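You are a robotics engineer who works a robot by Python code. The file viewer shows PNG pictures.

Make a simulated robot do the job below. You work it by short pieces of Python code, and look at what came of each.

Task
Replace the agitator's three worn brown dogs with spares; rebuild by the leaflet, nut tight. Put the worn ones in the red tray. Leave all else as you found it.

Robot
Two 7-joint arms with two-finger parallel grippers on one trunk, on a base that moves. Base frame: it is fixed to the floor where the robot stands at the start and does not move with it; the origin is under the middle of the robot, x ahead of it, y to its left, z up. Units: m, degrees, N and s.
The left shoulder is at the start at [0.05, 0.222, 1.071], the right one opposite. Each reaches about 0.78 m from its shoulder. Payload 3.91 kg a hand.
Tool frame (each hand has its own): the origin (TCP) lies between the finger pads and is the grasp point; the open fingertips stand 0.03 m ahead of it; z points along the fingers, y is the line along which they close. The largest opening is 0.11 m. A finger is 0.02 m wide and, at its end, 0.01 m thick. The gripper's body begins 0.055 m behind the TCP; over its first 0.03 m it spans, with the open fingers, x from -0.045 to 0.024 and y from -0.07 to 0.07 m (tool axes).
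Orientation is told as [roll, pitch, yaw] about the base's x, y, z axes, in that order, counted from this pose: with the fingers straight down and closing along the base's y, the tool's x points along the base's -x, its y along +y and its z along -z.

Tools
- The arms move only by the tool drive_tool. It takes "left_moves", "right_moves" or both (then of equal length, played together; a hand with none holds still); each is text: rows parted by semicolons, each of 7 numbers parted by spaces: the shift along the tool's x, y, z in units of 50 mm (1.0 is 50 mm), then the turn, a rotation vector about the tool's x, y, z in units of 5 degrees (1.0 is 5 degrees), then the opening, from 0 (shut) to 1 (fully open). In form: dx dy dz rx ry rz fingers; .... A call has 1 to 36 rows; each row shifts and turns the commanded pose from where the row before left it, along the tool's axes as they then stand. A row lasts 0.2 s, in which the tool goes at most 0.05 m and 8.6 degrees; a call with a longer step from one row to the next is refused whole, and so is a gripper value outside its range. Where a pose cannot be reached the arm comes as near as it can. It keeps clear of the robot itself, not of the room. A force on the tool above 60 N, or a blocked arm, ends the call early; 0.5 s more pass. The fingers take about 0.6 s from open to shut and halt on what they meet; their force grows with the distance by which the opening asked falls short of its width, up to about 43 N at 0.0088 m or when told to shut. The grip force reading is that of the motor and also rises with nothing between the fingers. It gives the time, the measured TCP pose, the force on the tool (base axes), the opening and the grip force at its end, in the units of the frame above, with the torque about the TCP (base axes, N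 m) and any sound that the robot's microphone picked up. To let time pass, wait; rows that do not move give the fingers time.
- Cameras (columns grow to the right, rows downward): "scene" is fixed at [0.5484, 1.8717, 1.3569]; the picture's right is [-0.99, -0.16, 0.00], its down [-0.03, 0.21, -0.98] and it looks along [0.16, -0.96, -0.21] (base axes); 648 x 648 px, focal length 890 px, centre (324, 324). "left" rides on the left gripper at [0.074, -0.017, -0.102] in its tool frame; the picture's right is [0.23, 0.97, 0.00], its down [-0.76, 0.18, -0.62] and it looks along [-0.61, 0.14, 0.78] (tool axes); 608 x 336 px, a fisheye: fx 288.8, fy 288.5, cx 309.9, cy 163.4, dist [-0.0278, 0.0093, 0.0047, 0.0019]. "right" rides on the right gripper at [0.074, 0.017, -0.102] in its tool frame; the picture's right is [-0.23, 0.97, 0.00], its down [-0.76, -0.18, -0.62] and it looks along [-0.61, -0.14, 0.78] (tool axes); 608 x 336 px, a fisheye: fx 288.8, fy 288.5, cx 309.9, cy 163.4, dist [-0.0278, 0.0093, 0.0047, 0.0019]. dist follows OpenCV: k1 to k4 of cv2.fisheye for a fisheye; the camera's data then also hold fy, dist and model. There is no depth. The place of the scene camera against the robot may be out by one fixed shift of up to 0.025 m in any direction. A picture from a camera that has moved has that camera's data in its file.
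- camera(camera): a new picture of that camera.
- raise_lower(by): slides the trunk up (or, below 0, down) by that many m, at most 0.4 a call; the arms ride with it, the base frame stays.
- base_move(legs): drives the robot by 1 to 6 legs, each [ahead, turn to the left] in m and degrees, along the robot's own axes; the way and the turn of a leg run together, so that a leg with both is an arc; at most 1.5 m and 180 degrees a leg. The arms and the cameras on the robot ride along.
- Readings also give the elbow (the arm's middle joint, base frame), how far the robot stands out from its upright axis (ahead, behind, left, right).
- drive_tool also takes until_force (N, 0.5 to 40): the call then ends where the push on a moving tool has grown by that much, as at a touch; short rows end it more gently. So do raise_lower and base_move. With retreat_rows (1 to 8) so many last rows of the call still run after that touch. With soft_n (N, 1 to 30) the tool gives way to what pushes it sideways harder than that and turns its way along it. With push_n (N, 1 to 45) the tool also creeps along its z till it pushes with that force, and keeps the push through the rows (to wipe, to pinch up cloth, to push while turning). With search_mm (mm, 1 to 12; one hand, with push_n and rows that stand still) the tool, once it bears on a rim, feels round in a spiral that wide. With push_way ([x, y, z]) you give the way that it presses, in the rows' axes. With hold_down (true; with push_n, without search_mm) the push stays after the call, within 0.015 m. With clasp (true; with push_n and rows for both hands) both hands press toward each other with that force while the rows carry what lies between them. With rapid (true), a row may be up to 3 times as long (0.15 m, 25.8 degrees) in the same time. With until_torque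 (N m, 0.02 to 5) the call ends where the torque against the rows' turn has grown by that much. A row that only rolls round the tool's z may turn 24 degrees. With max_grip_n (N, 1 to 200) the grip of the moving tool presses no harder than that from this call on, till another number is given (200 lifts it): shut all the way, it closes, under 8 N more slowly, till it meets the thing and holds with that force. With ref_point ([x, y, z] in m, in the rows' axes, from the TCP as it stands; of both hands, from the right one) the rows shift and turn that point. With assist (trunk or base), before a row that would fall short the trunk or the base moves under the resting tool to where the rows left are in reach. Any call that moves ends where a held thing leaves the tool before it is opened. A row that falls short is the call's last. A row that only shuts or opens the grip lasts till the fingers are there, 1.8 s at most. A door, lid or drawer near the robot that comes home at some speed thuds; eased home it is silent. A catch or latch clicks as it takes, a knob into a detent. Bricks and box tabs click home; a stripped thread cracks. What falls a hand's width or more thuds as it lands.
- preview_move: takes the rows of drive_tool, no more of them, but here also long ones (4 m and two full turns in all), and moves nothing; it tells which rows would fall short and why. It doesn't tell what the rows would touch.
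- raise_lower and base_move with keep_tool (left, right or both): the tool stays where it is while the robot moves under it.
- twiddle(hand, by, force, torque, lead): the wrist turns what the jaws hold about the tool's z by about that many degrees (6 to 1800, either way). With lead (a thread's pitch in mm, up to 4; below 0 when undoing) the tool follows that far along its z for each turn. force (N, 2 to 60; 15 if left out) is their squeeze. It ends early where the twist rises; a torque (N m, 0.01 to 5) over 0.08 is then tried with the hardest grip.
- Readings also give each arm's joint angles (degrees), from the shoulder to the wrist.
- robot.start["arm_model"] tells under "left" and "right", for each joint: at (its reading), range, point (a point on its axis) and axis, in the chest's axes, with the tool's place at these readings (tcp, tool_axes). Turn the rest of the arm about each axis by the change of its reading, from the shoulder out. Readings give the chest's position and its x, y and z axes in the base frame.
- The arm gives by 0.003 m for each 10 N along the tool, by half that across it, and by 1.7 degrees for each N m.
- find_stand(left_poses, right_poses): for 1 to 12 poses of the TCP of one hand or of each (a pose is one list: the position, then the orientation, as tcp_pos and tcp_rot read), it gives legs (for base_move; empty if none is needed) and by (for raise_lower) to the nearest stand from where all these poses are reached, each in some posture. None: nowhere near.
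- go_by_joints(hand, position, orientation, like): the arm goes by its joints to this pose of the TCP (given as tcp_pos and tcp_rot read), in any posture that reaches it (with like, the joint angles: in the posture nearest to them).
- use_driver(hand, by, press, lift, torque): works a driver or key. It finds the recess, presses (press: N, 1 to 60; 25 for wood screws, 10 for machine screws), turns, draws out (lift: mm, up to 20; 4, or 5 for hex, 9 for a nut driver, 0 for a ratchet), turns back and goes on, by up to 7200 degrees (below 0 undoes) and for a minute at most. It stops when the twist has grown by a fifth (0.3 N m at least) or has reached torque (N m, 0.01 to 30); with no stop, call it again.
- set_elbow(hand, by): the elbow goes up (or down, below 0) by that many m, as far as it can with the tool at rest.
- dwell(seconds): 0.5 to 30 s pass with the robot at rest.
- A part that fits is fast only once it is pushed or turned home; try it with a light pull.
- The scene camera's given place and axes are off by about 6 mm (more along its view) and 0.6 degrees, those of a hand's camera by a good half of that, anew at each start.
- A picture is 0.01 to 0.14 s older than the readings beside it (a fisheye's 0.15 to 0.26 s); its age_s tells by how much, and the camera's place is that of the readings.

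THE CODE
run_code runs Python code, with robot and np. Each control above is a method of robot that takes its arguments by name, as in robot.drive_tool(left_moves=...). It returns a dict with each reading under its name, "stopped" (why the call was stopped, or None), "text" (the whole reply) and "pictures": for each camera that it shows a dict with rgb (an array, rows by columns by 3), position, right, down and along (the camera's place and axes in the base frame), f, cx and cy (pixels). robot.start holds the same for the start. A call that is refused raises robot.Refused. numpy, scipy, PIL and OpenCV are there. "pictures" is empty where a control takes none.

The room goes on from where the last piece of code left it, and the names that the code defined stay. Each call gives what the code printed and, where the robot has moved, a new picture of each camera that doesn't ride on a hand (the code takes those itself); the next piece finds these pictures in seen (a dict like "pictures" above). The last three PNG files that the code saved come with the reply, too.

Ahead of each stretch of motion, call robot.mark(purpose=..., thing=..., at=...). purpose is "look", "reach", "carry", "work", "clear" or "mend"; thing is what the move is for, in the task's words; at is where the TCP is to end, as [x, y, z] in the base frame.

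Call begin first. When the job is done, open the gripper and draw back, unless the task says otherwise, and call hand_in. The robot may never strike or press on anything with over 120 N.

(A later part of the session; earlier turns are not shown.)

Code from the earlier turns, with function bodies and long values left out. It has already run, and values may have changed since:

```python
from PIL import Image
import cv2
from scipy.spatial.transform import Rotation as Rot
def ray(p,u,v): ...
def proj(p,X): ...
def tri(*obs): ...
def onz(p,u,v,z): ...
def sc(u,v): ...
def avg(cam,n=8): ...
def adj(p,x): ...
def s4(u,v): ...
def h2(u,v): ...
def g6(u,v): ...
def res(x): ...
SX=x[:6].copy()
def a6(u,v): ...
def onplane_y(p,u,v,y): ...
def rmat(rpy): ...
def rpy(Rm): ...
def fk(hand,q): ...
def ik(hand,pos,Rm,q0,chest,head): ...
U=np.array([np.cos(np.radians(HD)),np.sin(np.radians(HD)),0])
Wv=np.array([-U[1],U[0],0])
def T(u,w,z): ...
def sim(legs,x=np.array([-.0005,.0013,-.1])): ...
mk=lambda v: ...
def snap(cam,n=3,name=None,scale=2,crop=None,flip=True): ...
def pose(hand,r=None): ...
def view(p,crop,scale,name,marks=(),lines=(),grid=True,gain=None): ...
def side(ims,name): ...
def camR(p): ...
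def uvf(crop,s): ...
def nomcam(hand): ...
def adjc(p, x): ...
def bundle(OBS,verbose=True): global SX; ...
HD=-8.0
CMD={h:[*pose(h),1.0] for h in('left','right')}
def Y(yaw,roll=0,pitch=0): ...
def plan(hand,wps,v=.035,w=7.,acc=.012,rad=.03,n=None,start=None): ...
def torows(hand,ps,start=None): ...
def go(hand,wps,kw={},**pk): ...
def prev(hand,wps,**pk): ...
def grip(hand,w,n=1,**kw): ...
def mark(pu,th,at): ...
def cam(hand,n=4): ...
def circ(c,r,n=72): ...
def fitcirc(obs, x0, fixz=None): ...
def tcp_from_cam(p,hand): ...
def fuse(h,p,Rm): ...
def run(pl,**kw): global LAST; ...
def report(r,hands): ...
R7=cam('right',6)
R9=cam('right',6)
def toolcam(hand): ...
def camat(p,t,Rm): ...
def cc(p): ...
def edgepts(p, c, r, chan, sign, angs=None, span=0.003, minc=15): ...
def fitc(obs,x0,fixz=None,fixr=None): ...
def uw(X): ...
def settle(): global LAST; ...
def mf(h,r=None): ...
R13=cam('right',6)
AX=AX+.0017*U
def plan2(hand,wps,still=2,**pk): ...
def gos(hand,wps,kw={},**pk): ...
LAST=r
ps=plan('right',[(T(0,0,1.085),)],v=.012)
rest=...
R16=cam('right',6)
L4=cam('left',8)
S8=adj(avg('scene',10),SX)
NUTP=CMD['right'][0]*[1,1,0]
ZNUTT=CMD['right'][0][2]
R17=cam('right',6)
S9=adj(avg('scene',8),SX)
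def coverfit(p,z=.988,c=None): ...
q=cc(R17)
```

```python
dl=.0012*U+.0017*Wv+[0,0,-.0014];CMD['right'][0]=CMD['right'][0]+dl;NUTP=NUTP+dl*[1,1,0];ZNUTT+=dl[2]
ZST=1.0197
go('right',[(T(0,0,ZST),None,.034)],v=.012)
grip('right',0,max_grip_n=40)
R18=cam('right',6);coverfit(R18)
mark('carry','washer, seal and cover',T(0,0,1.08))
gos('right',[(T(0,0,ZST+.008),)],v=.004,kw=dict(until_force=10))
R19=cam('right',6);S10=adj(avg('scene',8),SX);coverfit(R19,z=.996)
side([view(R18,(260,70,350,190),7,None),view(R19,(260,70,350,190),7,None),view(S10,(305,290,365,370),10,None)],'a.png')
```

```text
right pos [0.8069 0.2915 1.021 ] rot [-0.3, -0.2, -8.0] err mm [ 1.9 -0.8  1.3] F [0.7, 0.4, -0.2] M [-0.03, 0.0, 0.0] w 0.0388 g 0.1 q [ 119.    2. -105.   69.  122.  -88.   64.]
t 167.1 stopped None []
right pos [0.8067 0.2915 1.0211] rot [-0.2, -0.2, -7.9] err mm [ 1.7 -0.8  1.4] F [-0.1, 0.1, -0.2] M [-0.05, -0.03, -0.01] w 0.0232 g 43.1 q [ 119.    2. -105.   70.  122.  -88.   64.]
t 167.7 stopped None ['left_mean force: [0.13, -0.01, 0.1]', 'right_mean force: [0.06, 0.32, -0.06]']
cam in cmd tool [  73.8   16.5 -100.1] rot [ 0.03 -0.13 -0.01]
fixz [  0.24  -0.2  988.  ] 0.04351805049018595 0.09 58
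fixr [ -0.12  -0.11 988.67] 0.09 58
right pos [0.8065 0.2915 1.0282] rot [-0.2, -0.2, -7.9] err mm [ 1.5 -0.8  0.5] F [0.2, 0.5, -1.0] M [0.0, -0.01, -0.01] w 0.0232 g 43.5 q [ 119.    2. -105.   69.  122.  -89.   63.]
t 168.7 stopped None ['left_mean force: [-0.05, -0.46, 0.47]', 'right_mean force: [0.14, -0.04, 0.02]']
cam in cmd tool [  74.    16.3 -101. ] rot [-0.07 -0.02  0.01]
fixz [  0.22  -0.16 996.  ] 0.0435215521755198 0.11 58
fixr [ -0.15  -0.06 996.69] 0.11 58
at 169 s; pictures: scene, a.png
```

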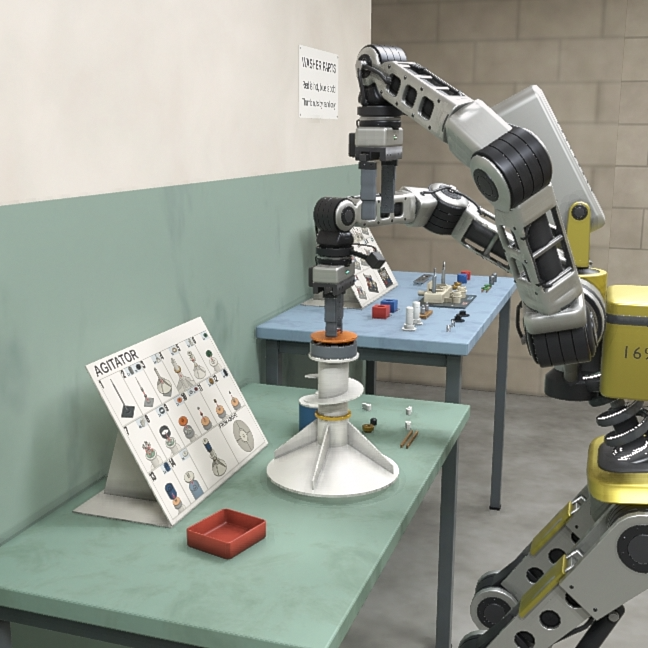

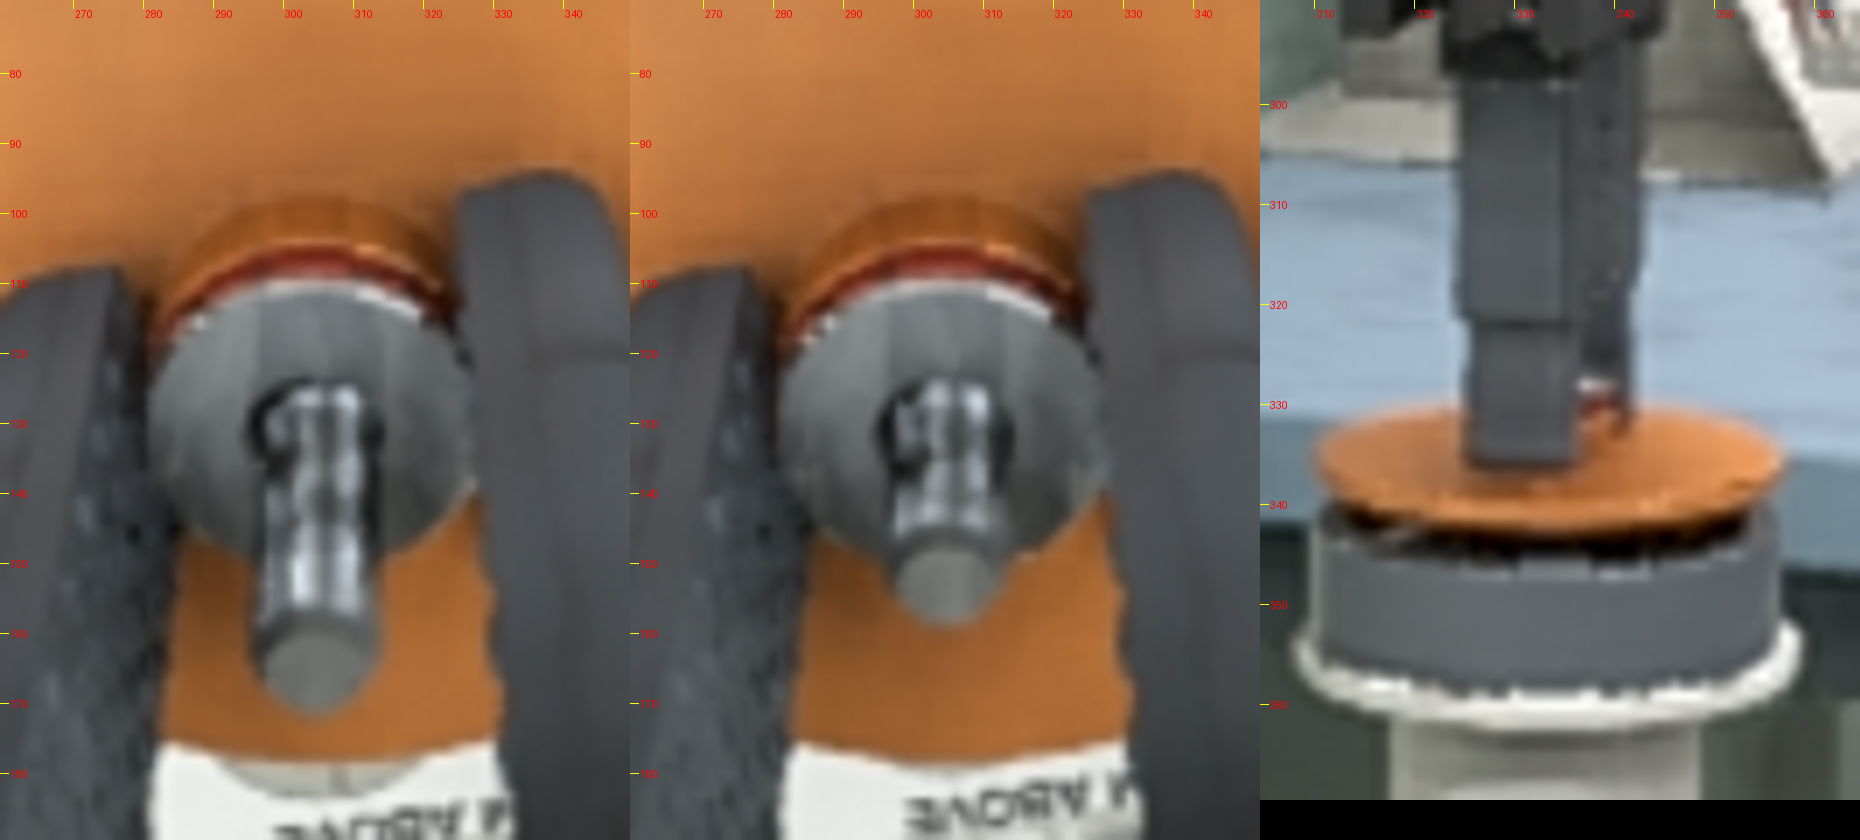

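```python
go('right',[(T(0,0,1.09),)],v=.015)
S11=adj(avg('scene',10),SX);L5=cam('left',8)
side([view(L5,(125,50,215,140),9,None),view(S11,(300,280,370,370),10,None)],'a.png')
```

```text
right pos [0.8052 0.2909 1.0905] rot [-0.2, -0.2, -7.9] err mm [ 0.2 -1.4  0.5] F [0.0, -0.7, -0.3] M [0.01, 0.01, 0.0] w 0.0232 g 42.6 q [ 124.   -1. -102.   60.  126.  -97.   60.]
t 170.4 stopped None []
cam in cmd tool [  72.7  -14.8 -101.7] rot [-0.01  0.05 -0.2 ]
at 170 s; pictures: scene, a.png
```

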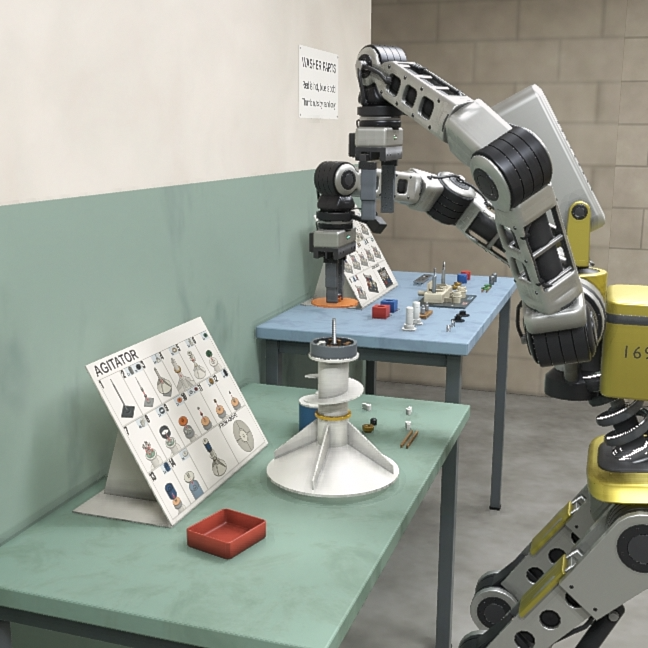

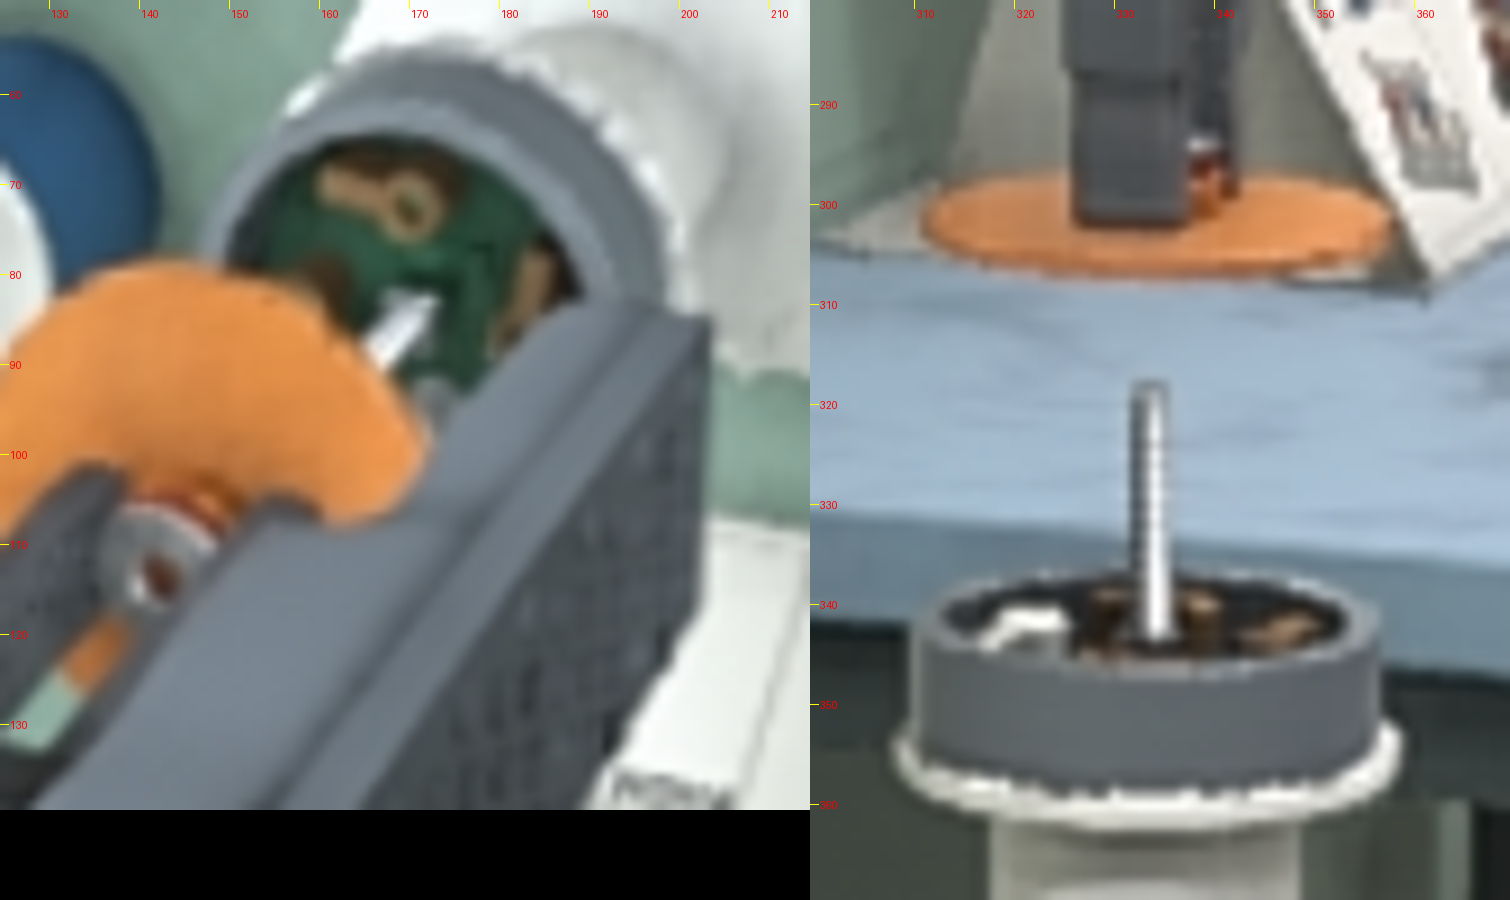

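```python
STP=T(-.005,-.195,0)
mark('carry','washer, seal and cover',STP+[0,0,.753])
go('right',[(T(0,-.195,1.09),),(STP+[0,0,.77],)],v=.04,rad=.06)
go('right',[(STP+[0,0,.745],)],v=.003,kw=dict(until_force=2.5))
R20=cam('right',6);S12=adj(avg('scene',8),SX);L6=cam('left',8)
coverfit(R20,z=CMD['right'][0][2]-.031,c=CMD['right'][0]-[0,0,.031])
side([view(L6,(135,50,215,120),11,None),view(R20,(260,70,350,190),7,None)],'a.png');view(R20,(0,0,608,336),2.5,'b.png')
```

```text
right pos [0.7705 0.0977 0.7716] rot [-0.3, -0.2, -7.9] err mm [-0.4 -2.5  1.6] F [1.1, 0.1, 0.1] M [-0.01, 0.0, 0.01] w 0.0232 g 43.2 q [  98.   33. -122.   97.   94.  -62.   62.]
t 174.0 stopped None []
right pos [0.7717 0.0988 0.7544] rot [-0.2, -0.2, -7.9] err mm [ 0.8 -1.4  0. ] F [-0.6, -0.1, 0.6] M [0.01, 0.0, 0.01] w 0.0232 g 42.9 q [  96.   32. -122.   95.   92.  -60.   62.]
t 176.1 stopped stopped in row 8 (right hand): the force on the tool changed by as much as was asked; the commanded pose now lies on the row's line, as far along as the tool got []
cam in cmd tool [  74.2   16.1 -101.5] rot [-0.05 -0.12 -0.09]
cam in cmd tool [  72.9  -14.6 -101.8] rot [-0.01  0.05 -0.21]
fixz [  -4.98 -195.08  723.4 ] 0.04328865145526181 0.06 58
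fixr [  -4.96 -195.09  723.37] 0.06 58
at 176 s; pictures: scene, a.png, b.png
```

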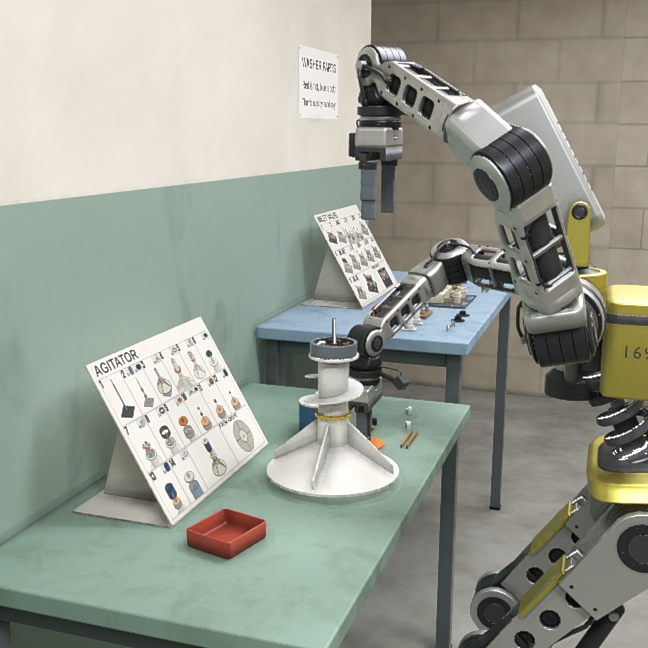

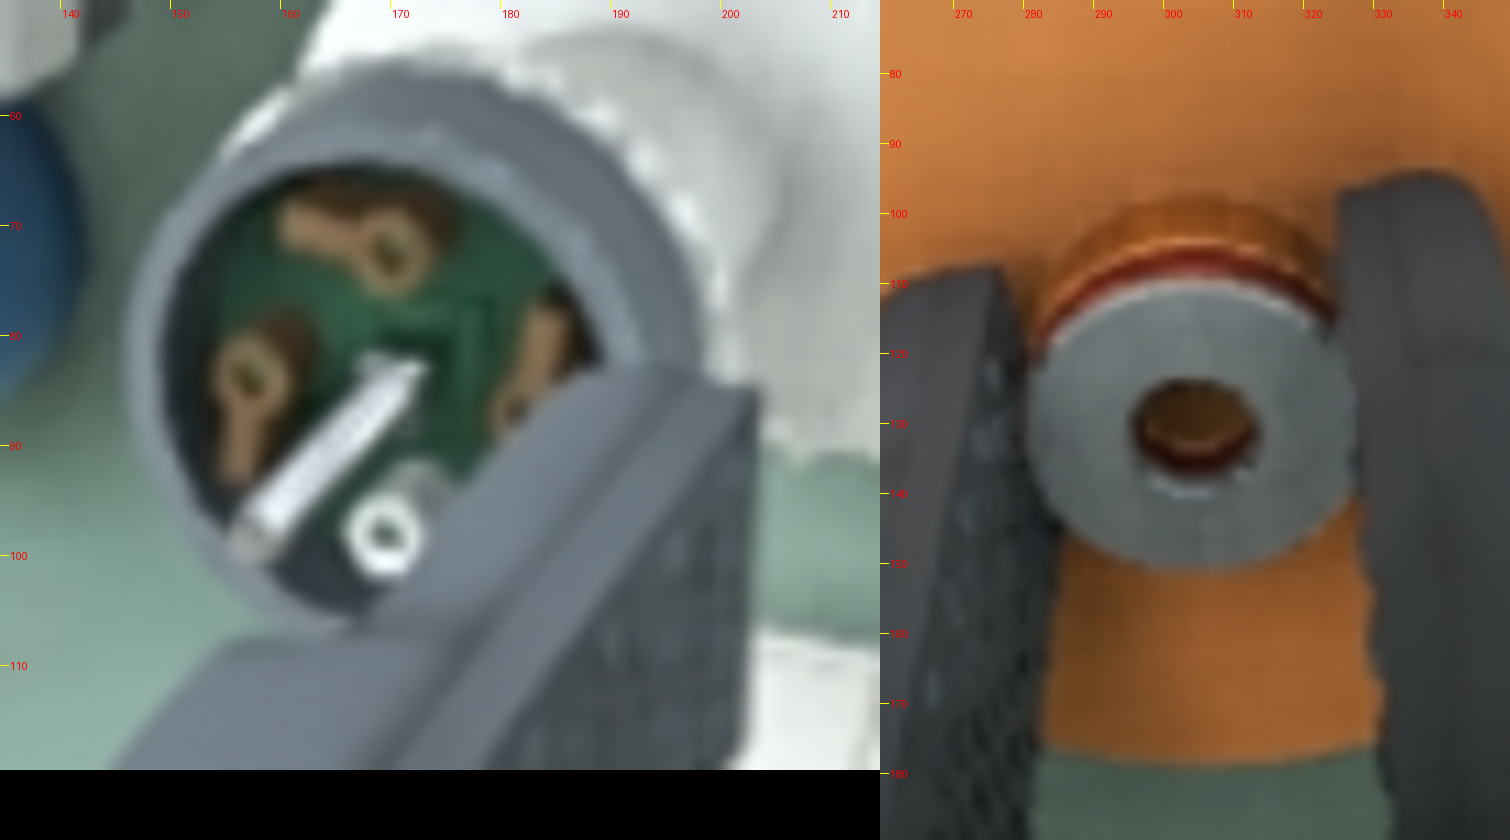

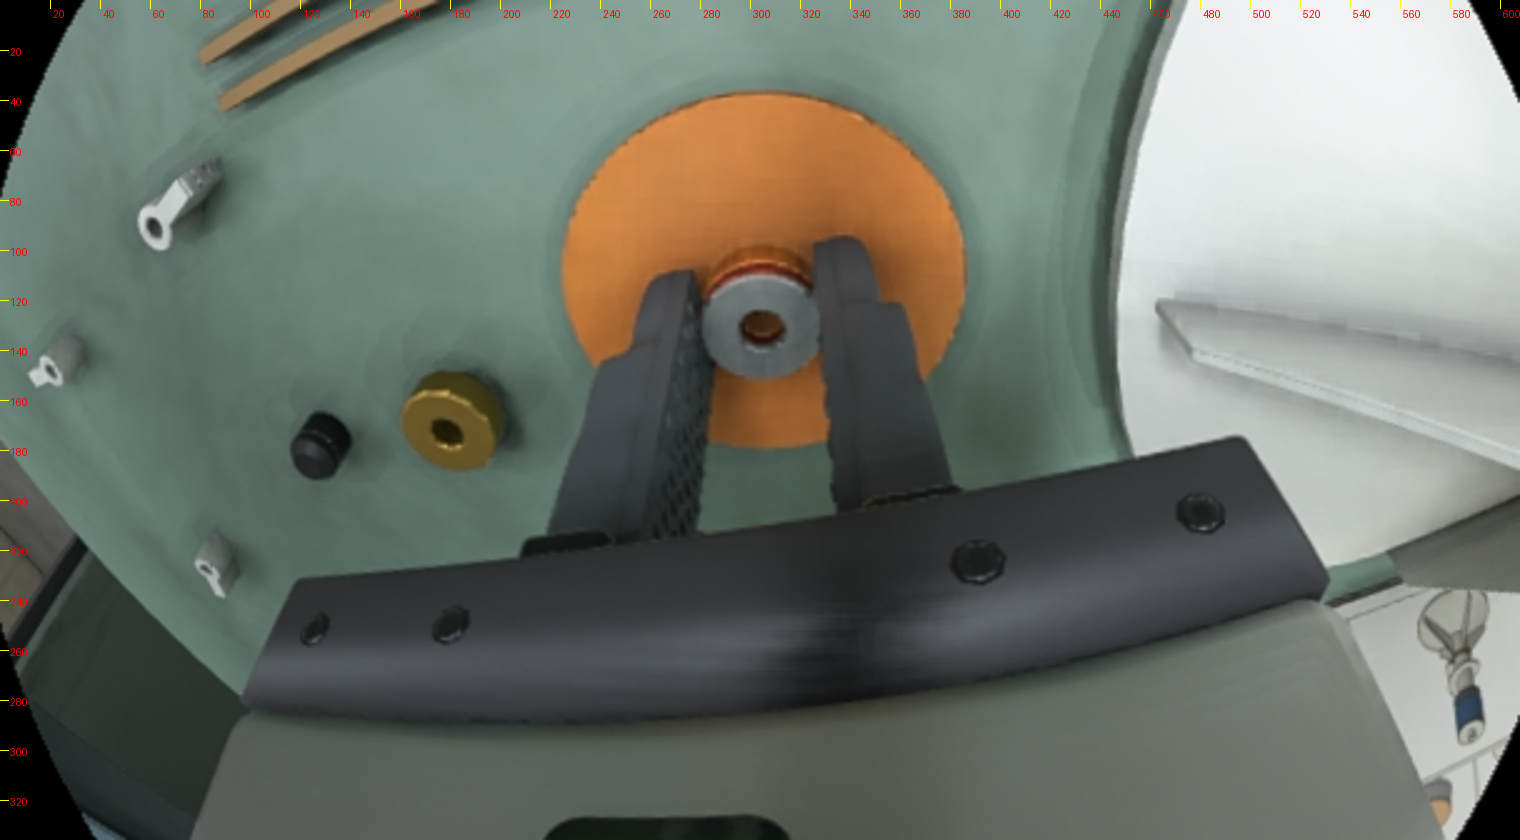

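```python
ZSTT=CMD['right'][0][2];print(ZSTT)
mark('clear','washer, seal and cover',STP+[0,0,.80])
p_,R_,_=CMD['right'];run({'right':[(p_,R_,w/.11) for w in(.022,.028,.036,.036,.036)]})
R21=cam('right',6);coverfit(R21,z=ZSTT-.031,c=CMD['right'][0]-[0,0,.031])
side([view(R20,(260,70,350,190),7,None),view(R21,(260,70,350,190),7,None)],'a.png')
ch=np.array(LAST['chest position']);hd=LAST['robot x, y, heading'][2]
for yaw in(HD,HD-45,HD-90,HD+45,HD+90):
    q=np.array([130,10,-120,60,140,-100,0.])
    for p in [T(0,0,1.16),T(0,0,1.0),T(.074,.315,.77),T(-.06,.23,.76)]:
        q,e_=ik('left',p,Y(yaw),q,ch,hd);print(yaw,uw(p),q.round(0),round(e_,2),fk('left',q)[2][3].round(2))
```

```text
0.7544
right pos [0.7717 0.0987 0.7544] rot [-0.3, -0.2, -7.9] err mm [ 0.8 -1.5  0. ] F [0.0, 0.6, 0.2] M [-0.04, 0.01, -0.03] w 0.0353 g 0.0 q [  96.   32. -122.   95.   92.  -60.   62.]
t 177.7 stopped None ['left_mean force: [0.09, 0.25, 0.05]', 'right_mean force: [-0.22, 0.23, 0.15]']
cam in cmd tool [  74.2   16.1 -101.4] rot [-0.05 -0.14 -0.09]
fixz [  -4.98 -195.08  723.4 ] 0.04329518827371972 0.05 58
fixr [  -4.98 -195.08  723.39] 0.05 58
-8.0 [   0.    0. 1160.] [ 129.    9.  -98.   60.  125. -107.   54.] 0.0 [0.28 0.25 0.18]
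-8.0 [   0.    0. 1000.] [112.  18. -98.  84. 111. -91.  65.] 0.0 [0.32 0.29 0.11]
-8.0 [ 74. 315. 770.] [ 74.  47. -85.  65.  83. -80.  18.] 0.0 [ 0.26  0.43 -0.06]
-8.0 [-60. 230. 760.] [ 68.  61. -87. 109.  75. -79.  49.] 0.0 [ 0.2   0.47 -0.06]
-53.0 [   0.    0. 1160.] [ 129.    9.  -98.   60.  125. -107.    9.] 0.0 [0.28 0.25 0.18]
-53.0 [   0.    0. 1000.] [112.  18. -98.  84. 111. -91.  20.] 0.0 [0.32 0.29 0.11]
-53.0 [ 74. 315. 770.] [ 74.  47. -85.  65.  83. -80. -27.] 0.0 [ 0.26  0.43 -0.06]
-53.0 [-60. 230. 760.] [ 68.  61. -87. 109.  75. -79.   4.] 0.0 [ 0.2   0.47 -0.06]
-98.0 [   0.    0. 1160.] [ 129.    9.  -98.   60.  125. -107.  -36.] 0.0 [0.28 0.25 0.18]
-98.0 [   0.    0. 1000.] [112.  18. -98.  84. 111. -91. -25.] 0.0 [0.32 0.29 0.11]
-98.0 [ 74. 315. 770.] [ 74.  47. -85.  65.  83. -80. -72.] 0.0 [ 0.26  0.43 -0.06]
-98.0 [-60. 230. 760.] [ 68.  61. -87. 109.  75. -79. -41.] 0.0 [ 0.2   0.47 -0.06]
37.0 [   0.    0. 1160.] [ 129.    9.  -99.   60.  125. -107.   98.] 0.0 [0.28 0.25 0.18]
37.0 [   0.    0. 1000.] [113.  18. -99.  84. 112. -91. 110.] 0.0 [0.32 0.29 0.11]
37.0 [ 74. 315. 770.] [ 74.  47. -84.  65.  83. -80.  63.] 0.0 [ 0.26  0.43 -0.06]
37.0 [-60. 230. 760.] [ 68.  61. -86. 109.  75. -79.  94.] 0.0 [ 0.2   0.47 -0.06]
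82.0 [   0.    0. 1160.] [ 131.    9. -102.   60.  128. -106.  142.] 0.0 [0.28 0.25 0.19]
82.0 [   0.    0. 1000.] [ 117.   17. -104.   84.  116.  -87.  153.] 0.0 [0.31 0.29 0.13]
82.0 [ 74. 315. 770.] [ 74.  47. -84.  65.  82. -80. 108.] 0.0 [ 0.26  0.43 -0.06]
82.0 [-60. 230. 760.] [ 64.  61. -81. 109.  73. -81. 138.] 0.0 [ 0.2   0.47 -0.07]
at 178 s; pictures: scene, a.png
```

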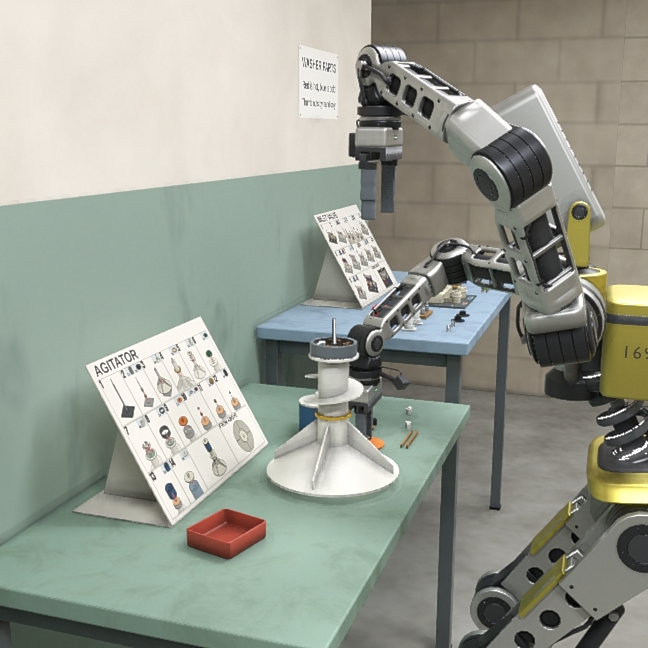

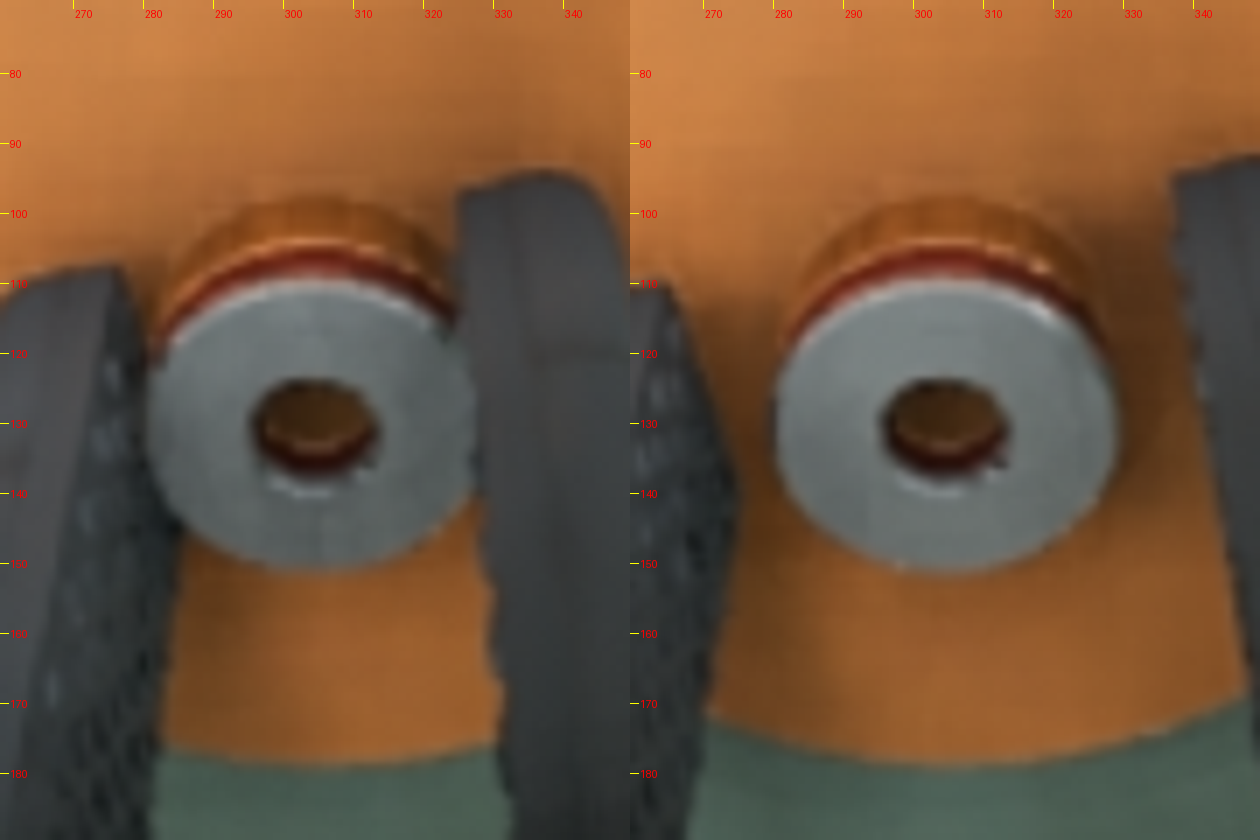

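```python
f=uvf((135,50),11)
sh=onz(L6,*f(252,540),1.030);print('shaft',uw(sh))
for n,h,t in [('d1',(392,258),(285,225)),('d2',(247,378),(235,478)),('d3',(515,412),(548,315)),('white',(385,535),(420,545))]:
    a_=onz(L6,*f(*h),.981);b_=onz(L6,*f(*t),.981);v=b_-a_;print(n,uw(a_),uw(b_),'polar',np.degrees(np.arctan2(*(a_-AX)[1::-1])).round(),'dir',np.degrees(np.arctan2(v[1],v[0])).round(),np.linalg.norm(v))
d=uvf((0,0),2.5)
q9,q16,q20,q13=cc(R9),cc(R16),cc(R20),cc(R13)
SP={'A':tri((q16,*d(384,33)),(q20,*d(155,228)),(q13,*d(267,130))),'B':tri((q16,*d(153,256)),(q20,*d(50,371)),(q13,*d(200,201))),'C':tri((q16,*d(324,519)),(q20,*d(206,568)),(q13,*d(258,303)))}
for n in SP:print(n,SP[n],uw(SP[n][0]))
for n,p,h,t in [('A',q20,(155,228),(187,181)),('B',q16,(153,256),(122,271)),('C',q16,(324,519),(335,553))]:
    a_=onz(p,*d(*h),.732);b_=onz(p,*d(*t),.732);v=b_-a_;print(n,a_,uw(a_),'dir',np.degrees(np.arctan2(v[1],v[0])).round(),np.linalg.norm(v))
def topview(p,c,z,half=.025,res=.0001,name=None,gain=None):
    # view from above: up = +x (ahead), left = +y
    n=int(2*half/res);g=(np.arange(n)-n/2+.5)*res
    X=np.stack([c[0]-g[:,None]+0*g[None,:],c[1]-g[None,:]+0*g[:,None],np.full((n,n),z)],-1);uv=proj(p,X).astype(np.float32)
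    a=cv2.remap(p['rgb'],uv[...,0],uv[...,1],cv2.INTER_CUBIC)
    if gain is not None:a=np.clip((a.astype(float)-gain[0])*255/(gain[1]-gain[0]),0,255).astype(np.uint8)
    im=Image.fromarray(a)
    if name:im.save(name)
    return im
side([topview(q20,SP['A'][0],.732),topview(q16,SP['B'][0],.732),topview(q16,SP['C'][0],.732)],'a.png')
```

```text
shaft [  -2.35    2.17 1030.  ]
d1 [-22.04   0.33 981.  ] [-24.69 -17.05 981.  ] polar 171.0 dir -107.0 0.01757386803282894
d2 [  0.19 -23.16 981.  ] [ 16.84 -25.39 981.  ] polar -98.0 dir -16.0 0.01679377894350497
d3 [ -1.29  20.59 981.  ] [-17.08  25.   981.  ] polar 85.0 dir 156.0 0.016389698654594803
white [ 22.07   0.03 981.  ] [ 22.71   5.84 981.  ] polar -9.0 dir 75.0 0.0058484889442069615
A (array([ 0.6889, -0.0244,  0.7369]), [0.0015, 0.0013, 0.0022]) [ -67.47 -330.45  736.9 ]
B (array([ 0.6948, -0.1291,  0.7304]), [0.0022, 0.0013, 0.0016]) [ -45.98 -433.09  730.4 ]
C (array([ 0.7915, -0.1385,  0.7319]), [0.0009, 0.0013, 0.0006]) [  51.04 -427.93  731.9 ]
A [ 0.6876 -0.029   0.732 ] [ -68.03 -335.16  732.  ] dir 98.0 0.020399523355533616
B [ 0.6953 -0.1233  0.732 ] [ -46.36 -427.33  732.  ] dir -102.0 0.017100215075620238
C [ 0.7919 -0.1374  0.732 ] [  51.3  -426.81  732.  ] dir -34.0 0.017156374885355527
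at 178 s; pictures: a.png
```

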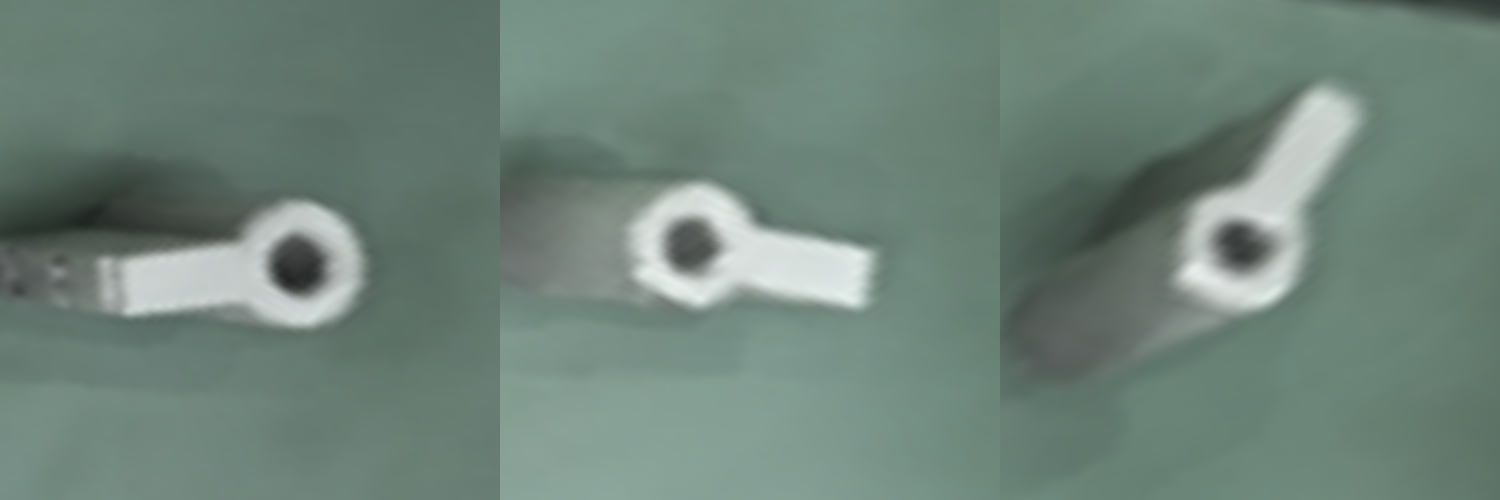

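```python
q0=np.array(LAST['left_joint angles']);Rc=Rot.from_euler('z',hd,degrees=True).as_matrix()
for tgt in (T(0,.03,1.15),T(0,.08,1.2)):
  for seed in ([140,10,-115,60,140,-105,50],[160,30,-130,70,145,-110,40]):
    q1,e_=ik('left',tgt,Y(HD),np.array(seed,float),ch,hd);print(q1.round(),e_)
  for s in np.linspace(0,1,9):
    p,Rq,pts=fk('left',q0+(q1-q0)*s);print(round(s,2),uw(ch+Rc@p),(Rc@Rq)[:,2].round(2),'elbow',uw(ch+Rc@pts[3]),'wrist',uw(ch+Rc@pts[5]))
```

```text
[ 129.   15.  -99.   66.  124. -106.   53.] 0.0006447537807143104
[ 129.   15.  -99.   66.  124. -106.   53.] 0.0006447211232515951
0.0 [-128.37  187.76 1265.86] [ 0. -0. -1.] elbow [-341.27  326.97 1317.5 ] wrist [-129.28  188.18 1455.86]
0.12 [-159.04  322.07 1274.59] [ 0.14 -0.25 -0.96] elbow [-412.11  395.87 1270.86] wrist [-193.19  364.94 1456.51]
0.25 [-178.49  416.55 1223.43] [ 0.22 -0.5  -0.84] elbow [-442.76  445.64 1192.05] wrist [-233.97  504.1  1382.67]
0.38 [-153.7   445.65 1146.91] [ 0.19 -0.71 -0.68] elbow [-421.81  470.92 1110.14] wrist [-209.07  573.33 1276.26]
0.5 [ -91.41  404.23 1091.42] [ 0.04 -0.83 -0.56] elbow [-357.2   468.95 1055.67] wrist [-122.55  558.33 1198.13]
0.62 [ -27.59  309.41 1079.39] [-0.16 -0.81 -0.56] elbow [-273.26  440.11 1048.7 ] wrist [ -20.5   466.77 1185.63]
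0.75 [   6.32  193.79 1098.69] [-0.3  -0.65 -0.7 ] elbow [-201.02  387.78 1091.27] wrist [  43.7   324.97 1230.96]
0.88 [   8.49   92.66 1124.44] [-0.25 -0.37 -0.9 ] elbow [-166.19  317.7  1167.42] wrist [  45.67  168.46 1294.65]
1.0 [  -0.   30. 1150.] [-0. -0. -1.] elbow [-180.19  237.   1250.21] wrist [  -0.06   30.03 1340.  ]
[ 134.   17. -103.   59.  126. -112.   44.] 0.000841953594549964
[ 134.   17. -103.   59.  126. -112.   44.] 0.0008418722575616843
0.0 [-128.37  187.76 1265.86] [ 0. -0. -1.] elbow [-341.27  326.97 1317.5 ] wrist [-129.28  188.18 1455.86]
0.12 [-163.34  324.66 1279.22] [ 0.15 -0.25 -0.96] elbow [-414.58  394.86 1271.91] wrist [-198.07  367.87 1460.96]
0.25 [-187.79  422.67 1230.24] [ 0.22 -0.51 -0.83] elbow [-446.72  444.38 1193.68] wrist [-244.42  511.36 1388.45]
0.38 [-165.97  456.53 1154.4 ] [ 0.19 -0.72 -0.67] elbow [-426.16  470.31 1112.9 ] wrist [-222.37  585.94 1281.57]
0.5 [-103.7   421.62 1099.99] [ 0.04 -0.84 -0.55] elbow [-361.63  469.91 1061.  ] wrist [-135.11  577.43 1204.09]
0.62 [ -37.11  335.25 1090.86] [-0.16 -0.82 -0.55] elbow [-278.73  443.43 1058.06] wrist [ -29.79  493.79 1195.32]
0.75 [   1.91  229.31 1116.5 ] [-0.3  -0.66 -0.69] elbow [-209.51  394.   1105.17] wrist [  38.98  360.98 1248.38]
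0.88 [   9.29  137.15 1154.65] [-0.25 -0.37 -0.9 ] elbow [-179.87  327.04 1184.94] wrist [  45.33  213.03 1325.07]
1.0 [  -0.   80. 1200.] [ 0. -0. -1.] elbow [-200.37  249.22 1269.17] wrist [  -0.07   80.03 1390.  ]
at 178 s; pictures: none, as the robot has not moved
```

```python
def dirv(a): return np.array([np.cos(np.radians(a)),np.sin(np.radians(a)),0])
SPA=np.array([.688,-.027,0]);hv=SPA+.017*dirv(98)
mark('reach','spare dog',hv+[0,0,.79])
gos('right',[(STP+[0,0,.80],),(T(-.04,-.27,.83),Y(45),.025),(hv+[0,0,.81],Y(90),.02),(hv+[0,0,.785],Y(98),.02)],v=.04,w=8,rad=.03)
RA=cam('right',6)
mark('reach','grey ring',T(0,.02,1.15))
r=robot.go_by_joints(hand='left',position=[float(a) for a in T(0,.02,1.15)],orientation=[0,0,HD],like=[129,13,-99,64,124,-106,53]);LAST=r
CMD['left']=[T(0,.02,1.15),Y(HD),1.];report(r,['left','right'])
gos('left',[(T(0,0,1.11),),(T(0,0,1.06),)],v=.03)
L7=cam('left',8)
view(cc(L7),(230,10,390,170),6,'a.png',lines=[proj(cc(L7),circ(T(0,0,.985),.0425)),proj(cc(L7),circ(T(0,0,1.03),.004))]);view(L7,(0,0,608,336),2.5,'b.png');view(RA,(0,0,608,336),2.5,'c.png')
```

```text
right pos [ 0.685  -0.0107  0.784 ] rot [-0.1, 0.2, 98.0] err mm [-0.6 -0.5 -1. ] F [-0.4, -0.9, 0.7] M [0.01, 0.03, -0.04] w 0.0205 g 0.0 q [ 100.   62. -122.  115.   84.  -67.  -52.]
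t 181.8 stopped None ['left_mean force: [-0.21, 0.06, 0.05]', 'right_mean force: [0.22, -0.11, -0.01]']
cam in cmd tool [  75.1   18.4 -100.9] rot [ 0.26 -0.18  0.17]
Traceback (most recent call last):
  File "code34", line 8, in <module>
    r=robot.go_by_joints(hand='left',position=[float(a) for a in T(0,.02,1.15)],orientation=[0,0,HD],like=[129,13,-99,64,124,-106,53]);LAST=r
Refused: it found no way there; nothing moved
at 182 s; pictures: scene
```

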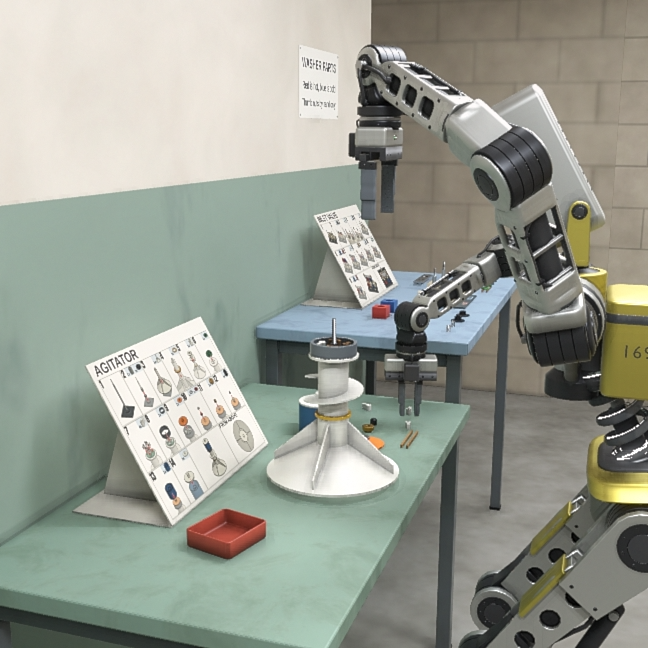

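```python
settle();q0=np.array(LAST['left_joint angles']);ch=np.array(LAST['chest position']);p0=ch+Rc@fk('left',q0)[0]
best=[]
for u in(-.1,-.05,0,.05):
  for w in(.1,.15,.2,.25,.3,.35):
    for z in(1.0,1.05,1.1,1.15):
      tgt=T(u,w,z);q1,e_=ik('left',tgt,Y(HD),np.array([130,20,-100,70,120,-100,50.]),ch,hd)
      if e_>.5:continue
      ps=np.array([ch+Rc@fk('left',q0+(q1-q0)*s)[0] for s in np.linspace(0,1,17)]);dv=tgt-p0
      tt=np.clip((ps-p0)@dv/(dv@dv),0,1);dev=np.linalg.norm(ps-p0-tt[:,None]*dv,axis=1).max();sink=z-ps[:,2].min()
      if dev<.2 and sink<.05:best.append((np.linalg.norm(dv)+np.linalg.norm(tgt-T(0,0,1.08)),u,w,z,round(dev,3),round(sink,3),q1.round()))
best.sort(key=lambda b:b[0])
for b_ in best[:12]:print(b_)
```

```text
(np.float64(0.5195454818381441), -0.1, 0.3, 1.1, np.float64(0.2), np.float64(0.026), array([ 136.,   67., -103.,  102.,  114., -115.,   38.]))
(np.float64(0.5987386707164148), -0.1, 0.35, 1.1, np.float64(0.188), np.float64(0.035), array([ 145.,   70., -114.,   97.,  111., -115.,   28.]))
(np.float64(0.6372099629285759), -0.1, 0.35, 1.05, np.float64(0.194), np.float64(0.011), array([ 125.,   76.,  -98.,  104.,  105., -114.,   30.]))
(np.float64(0.6858917056088396), -0.1, 0.35, 1.0, np.float64(0.196), np.float64(0.001), array([ 113.,   80.,  -92.,  109.,  101., -108.,   30.]))
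at 182 s; pictures: scene
```

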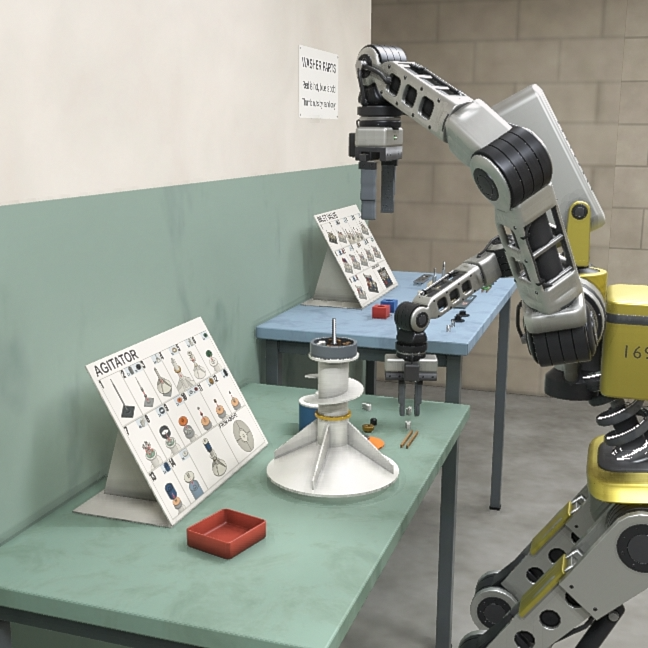

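```python
ok=False
for u,w,z in[(-.04,.22,1.09),(-.07,.27,1.09),(-.1,.31,1.09),(-.1,.35,1.08),(-.12,.38,1.07)]:
    tgt=T(u,w,z);q1,e_=ik('left',tgt,Y(HD),np.array([130,40,-100,90,115,-105,40.]),ch,hd)
    mark('reach','grey ring',tgt)
    try:
        r=robot.go_by_joints(hand='left',position=[float(a) for a in tgt],orientation=[0,0,HD],like=[float(a) for a in q1]);LAST=r;ok=True
        CMD['left']=[tgt,Y(HD),1.];print(u,w,z,q1.round());report(r,['left','right']);break
    except robot.Refused as ex: print(u,w,z,ex)
if ok: prev('left',[(T(0,.03,1.09),),(T(0,0,1.06),),(T(0,0,1.0),),(T(0,0,1.09),),(T(.07,.31,1.0),),(T(.07,.31,.76),)],v=.048)
```

```text
-0.04 0.22 1.09 [ 130.   51. -104.   95.  116. -105.   44.]
left pos [0.799  0.5157 1.0898] rot [0.1, 0.0, -7.8] err mm [ 0.6 -0.1 -0.2] F [-0.4, -0.3, -0.2] M [0.02, 0.02, 0.0] w 0.1101 g 0.1 q [ 126.   51. -100.   95.  114. -107.   45.]
right pos [ 0.6849 -0.0106  0.7841] rot [-0.1, 0.1, 97.9] err mm [-0.7 -0.4 -0.9] F [-0.7, 0.8, -0.6] M [-0.04, -0.01, -0.01] w 0.0205 g 0.0 q [ 101.   62. -123.  115.   84.  -67.  -52.]
t 187.7 stopped None []
left 24 every row is in reach
at 188 s; pictures: scene
```

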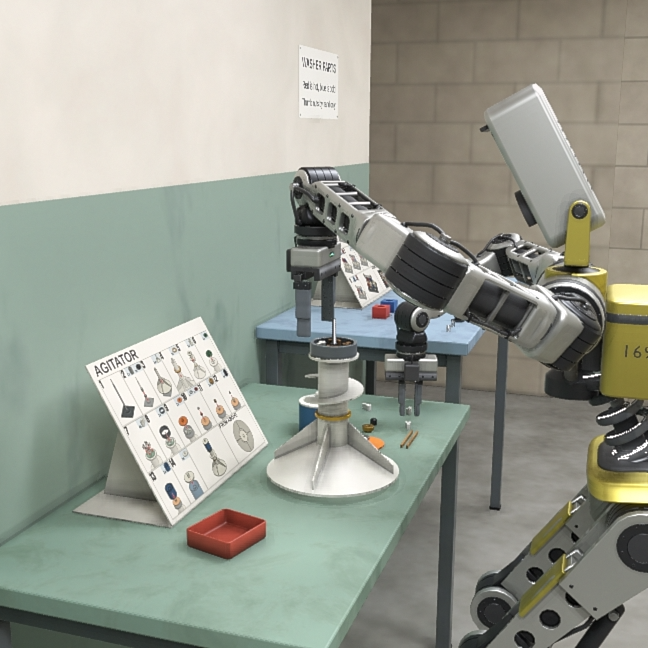

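```python
L7=cam('left',10)
Image.fromarray(L7['rgb'][60:230,110:370][::-1,::-1]).resize((1560,1020),Image.BICUBIC).save('b.png')
mark('reach','grey ring',T(0,0,1.005))
gos('left',[(T(0,0,1.09),),(T(0,0,1.035),)],v=.04,rad=.012)
L8=cam('left',10);q=cc(L8)
view(q,(225,20,395,180),6.5,'a.png',lines=[proj(q,circ(T(0,0,.985),.0425)),proj(q,circ(T(0,0,1.03),.004))]);view(L8,(0,0,608,336),2.5,'c.png')
```

```text
cam in cmd tool [  74.   -17.2 -101.1] rot [-0.02  0.16 -0.24]
left pos [0.8055 0.2921 1.0349] rot [0.0, 0.0, -7.9] err mm [ 0.5 -0.2 -0.1] F [0.4, 0.4, -0.1] M [-0.01, 0.0, 0.02] w 0.1101 g 0.0 q [ 117.   16. -100.   81.  116.  -93.   63.]
t 190.2 stopped None ['left_mean force: [-0.31, -0.16, -0.1]', 'right_mean force: [0.13, -0.23, 0.08]']
cam in cmd tool [  73.9  -17.3 -102.1] rot [-0.07  0.15 -0.21]
at 190 s; pictures: scene, b.png, a.png, c.png
```

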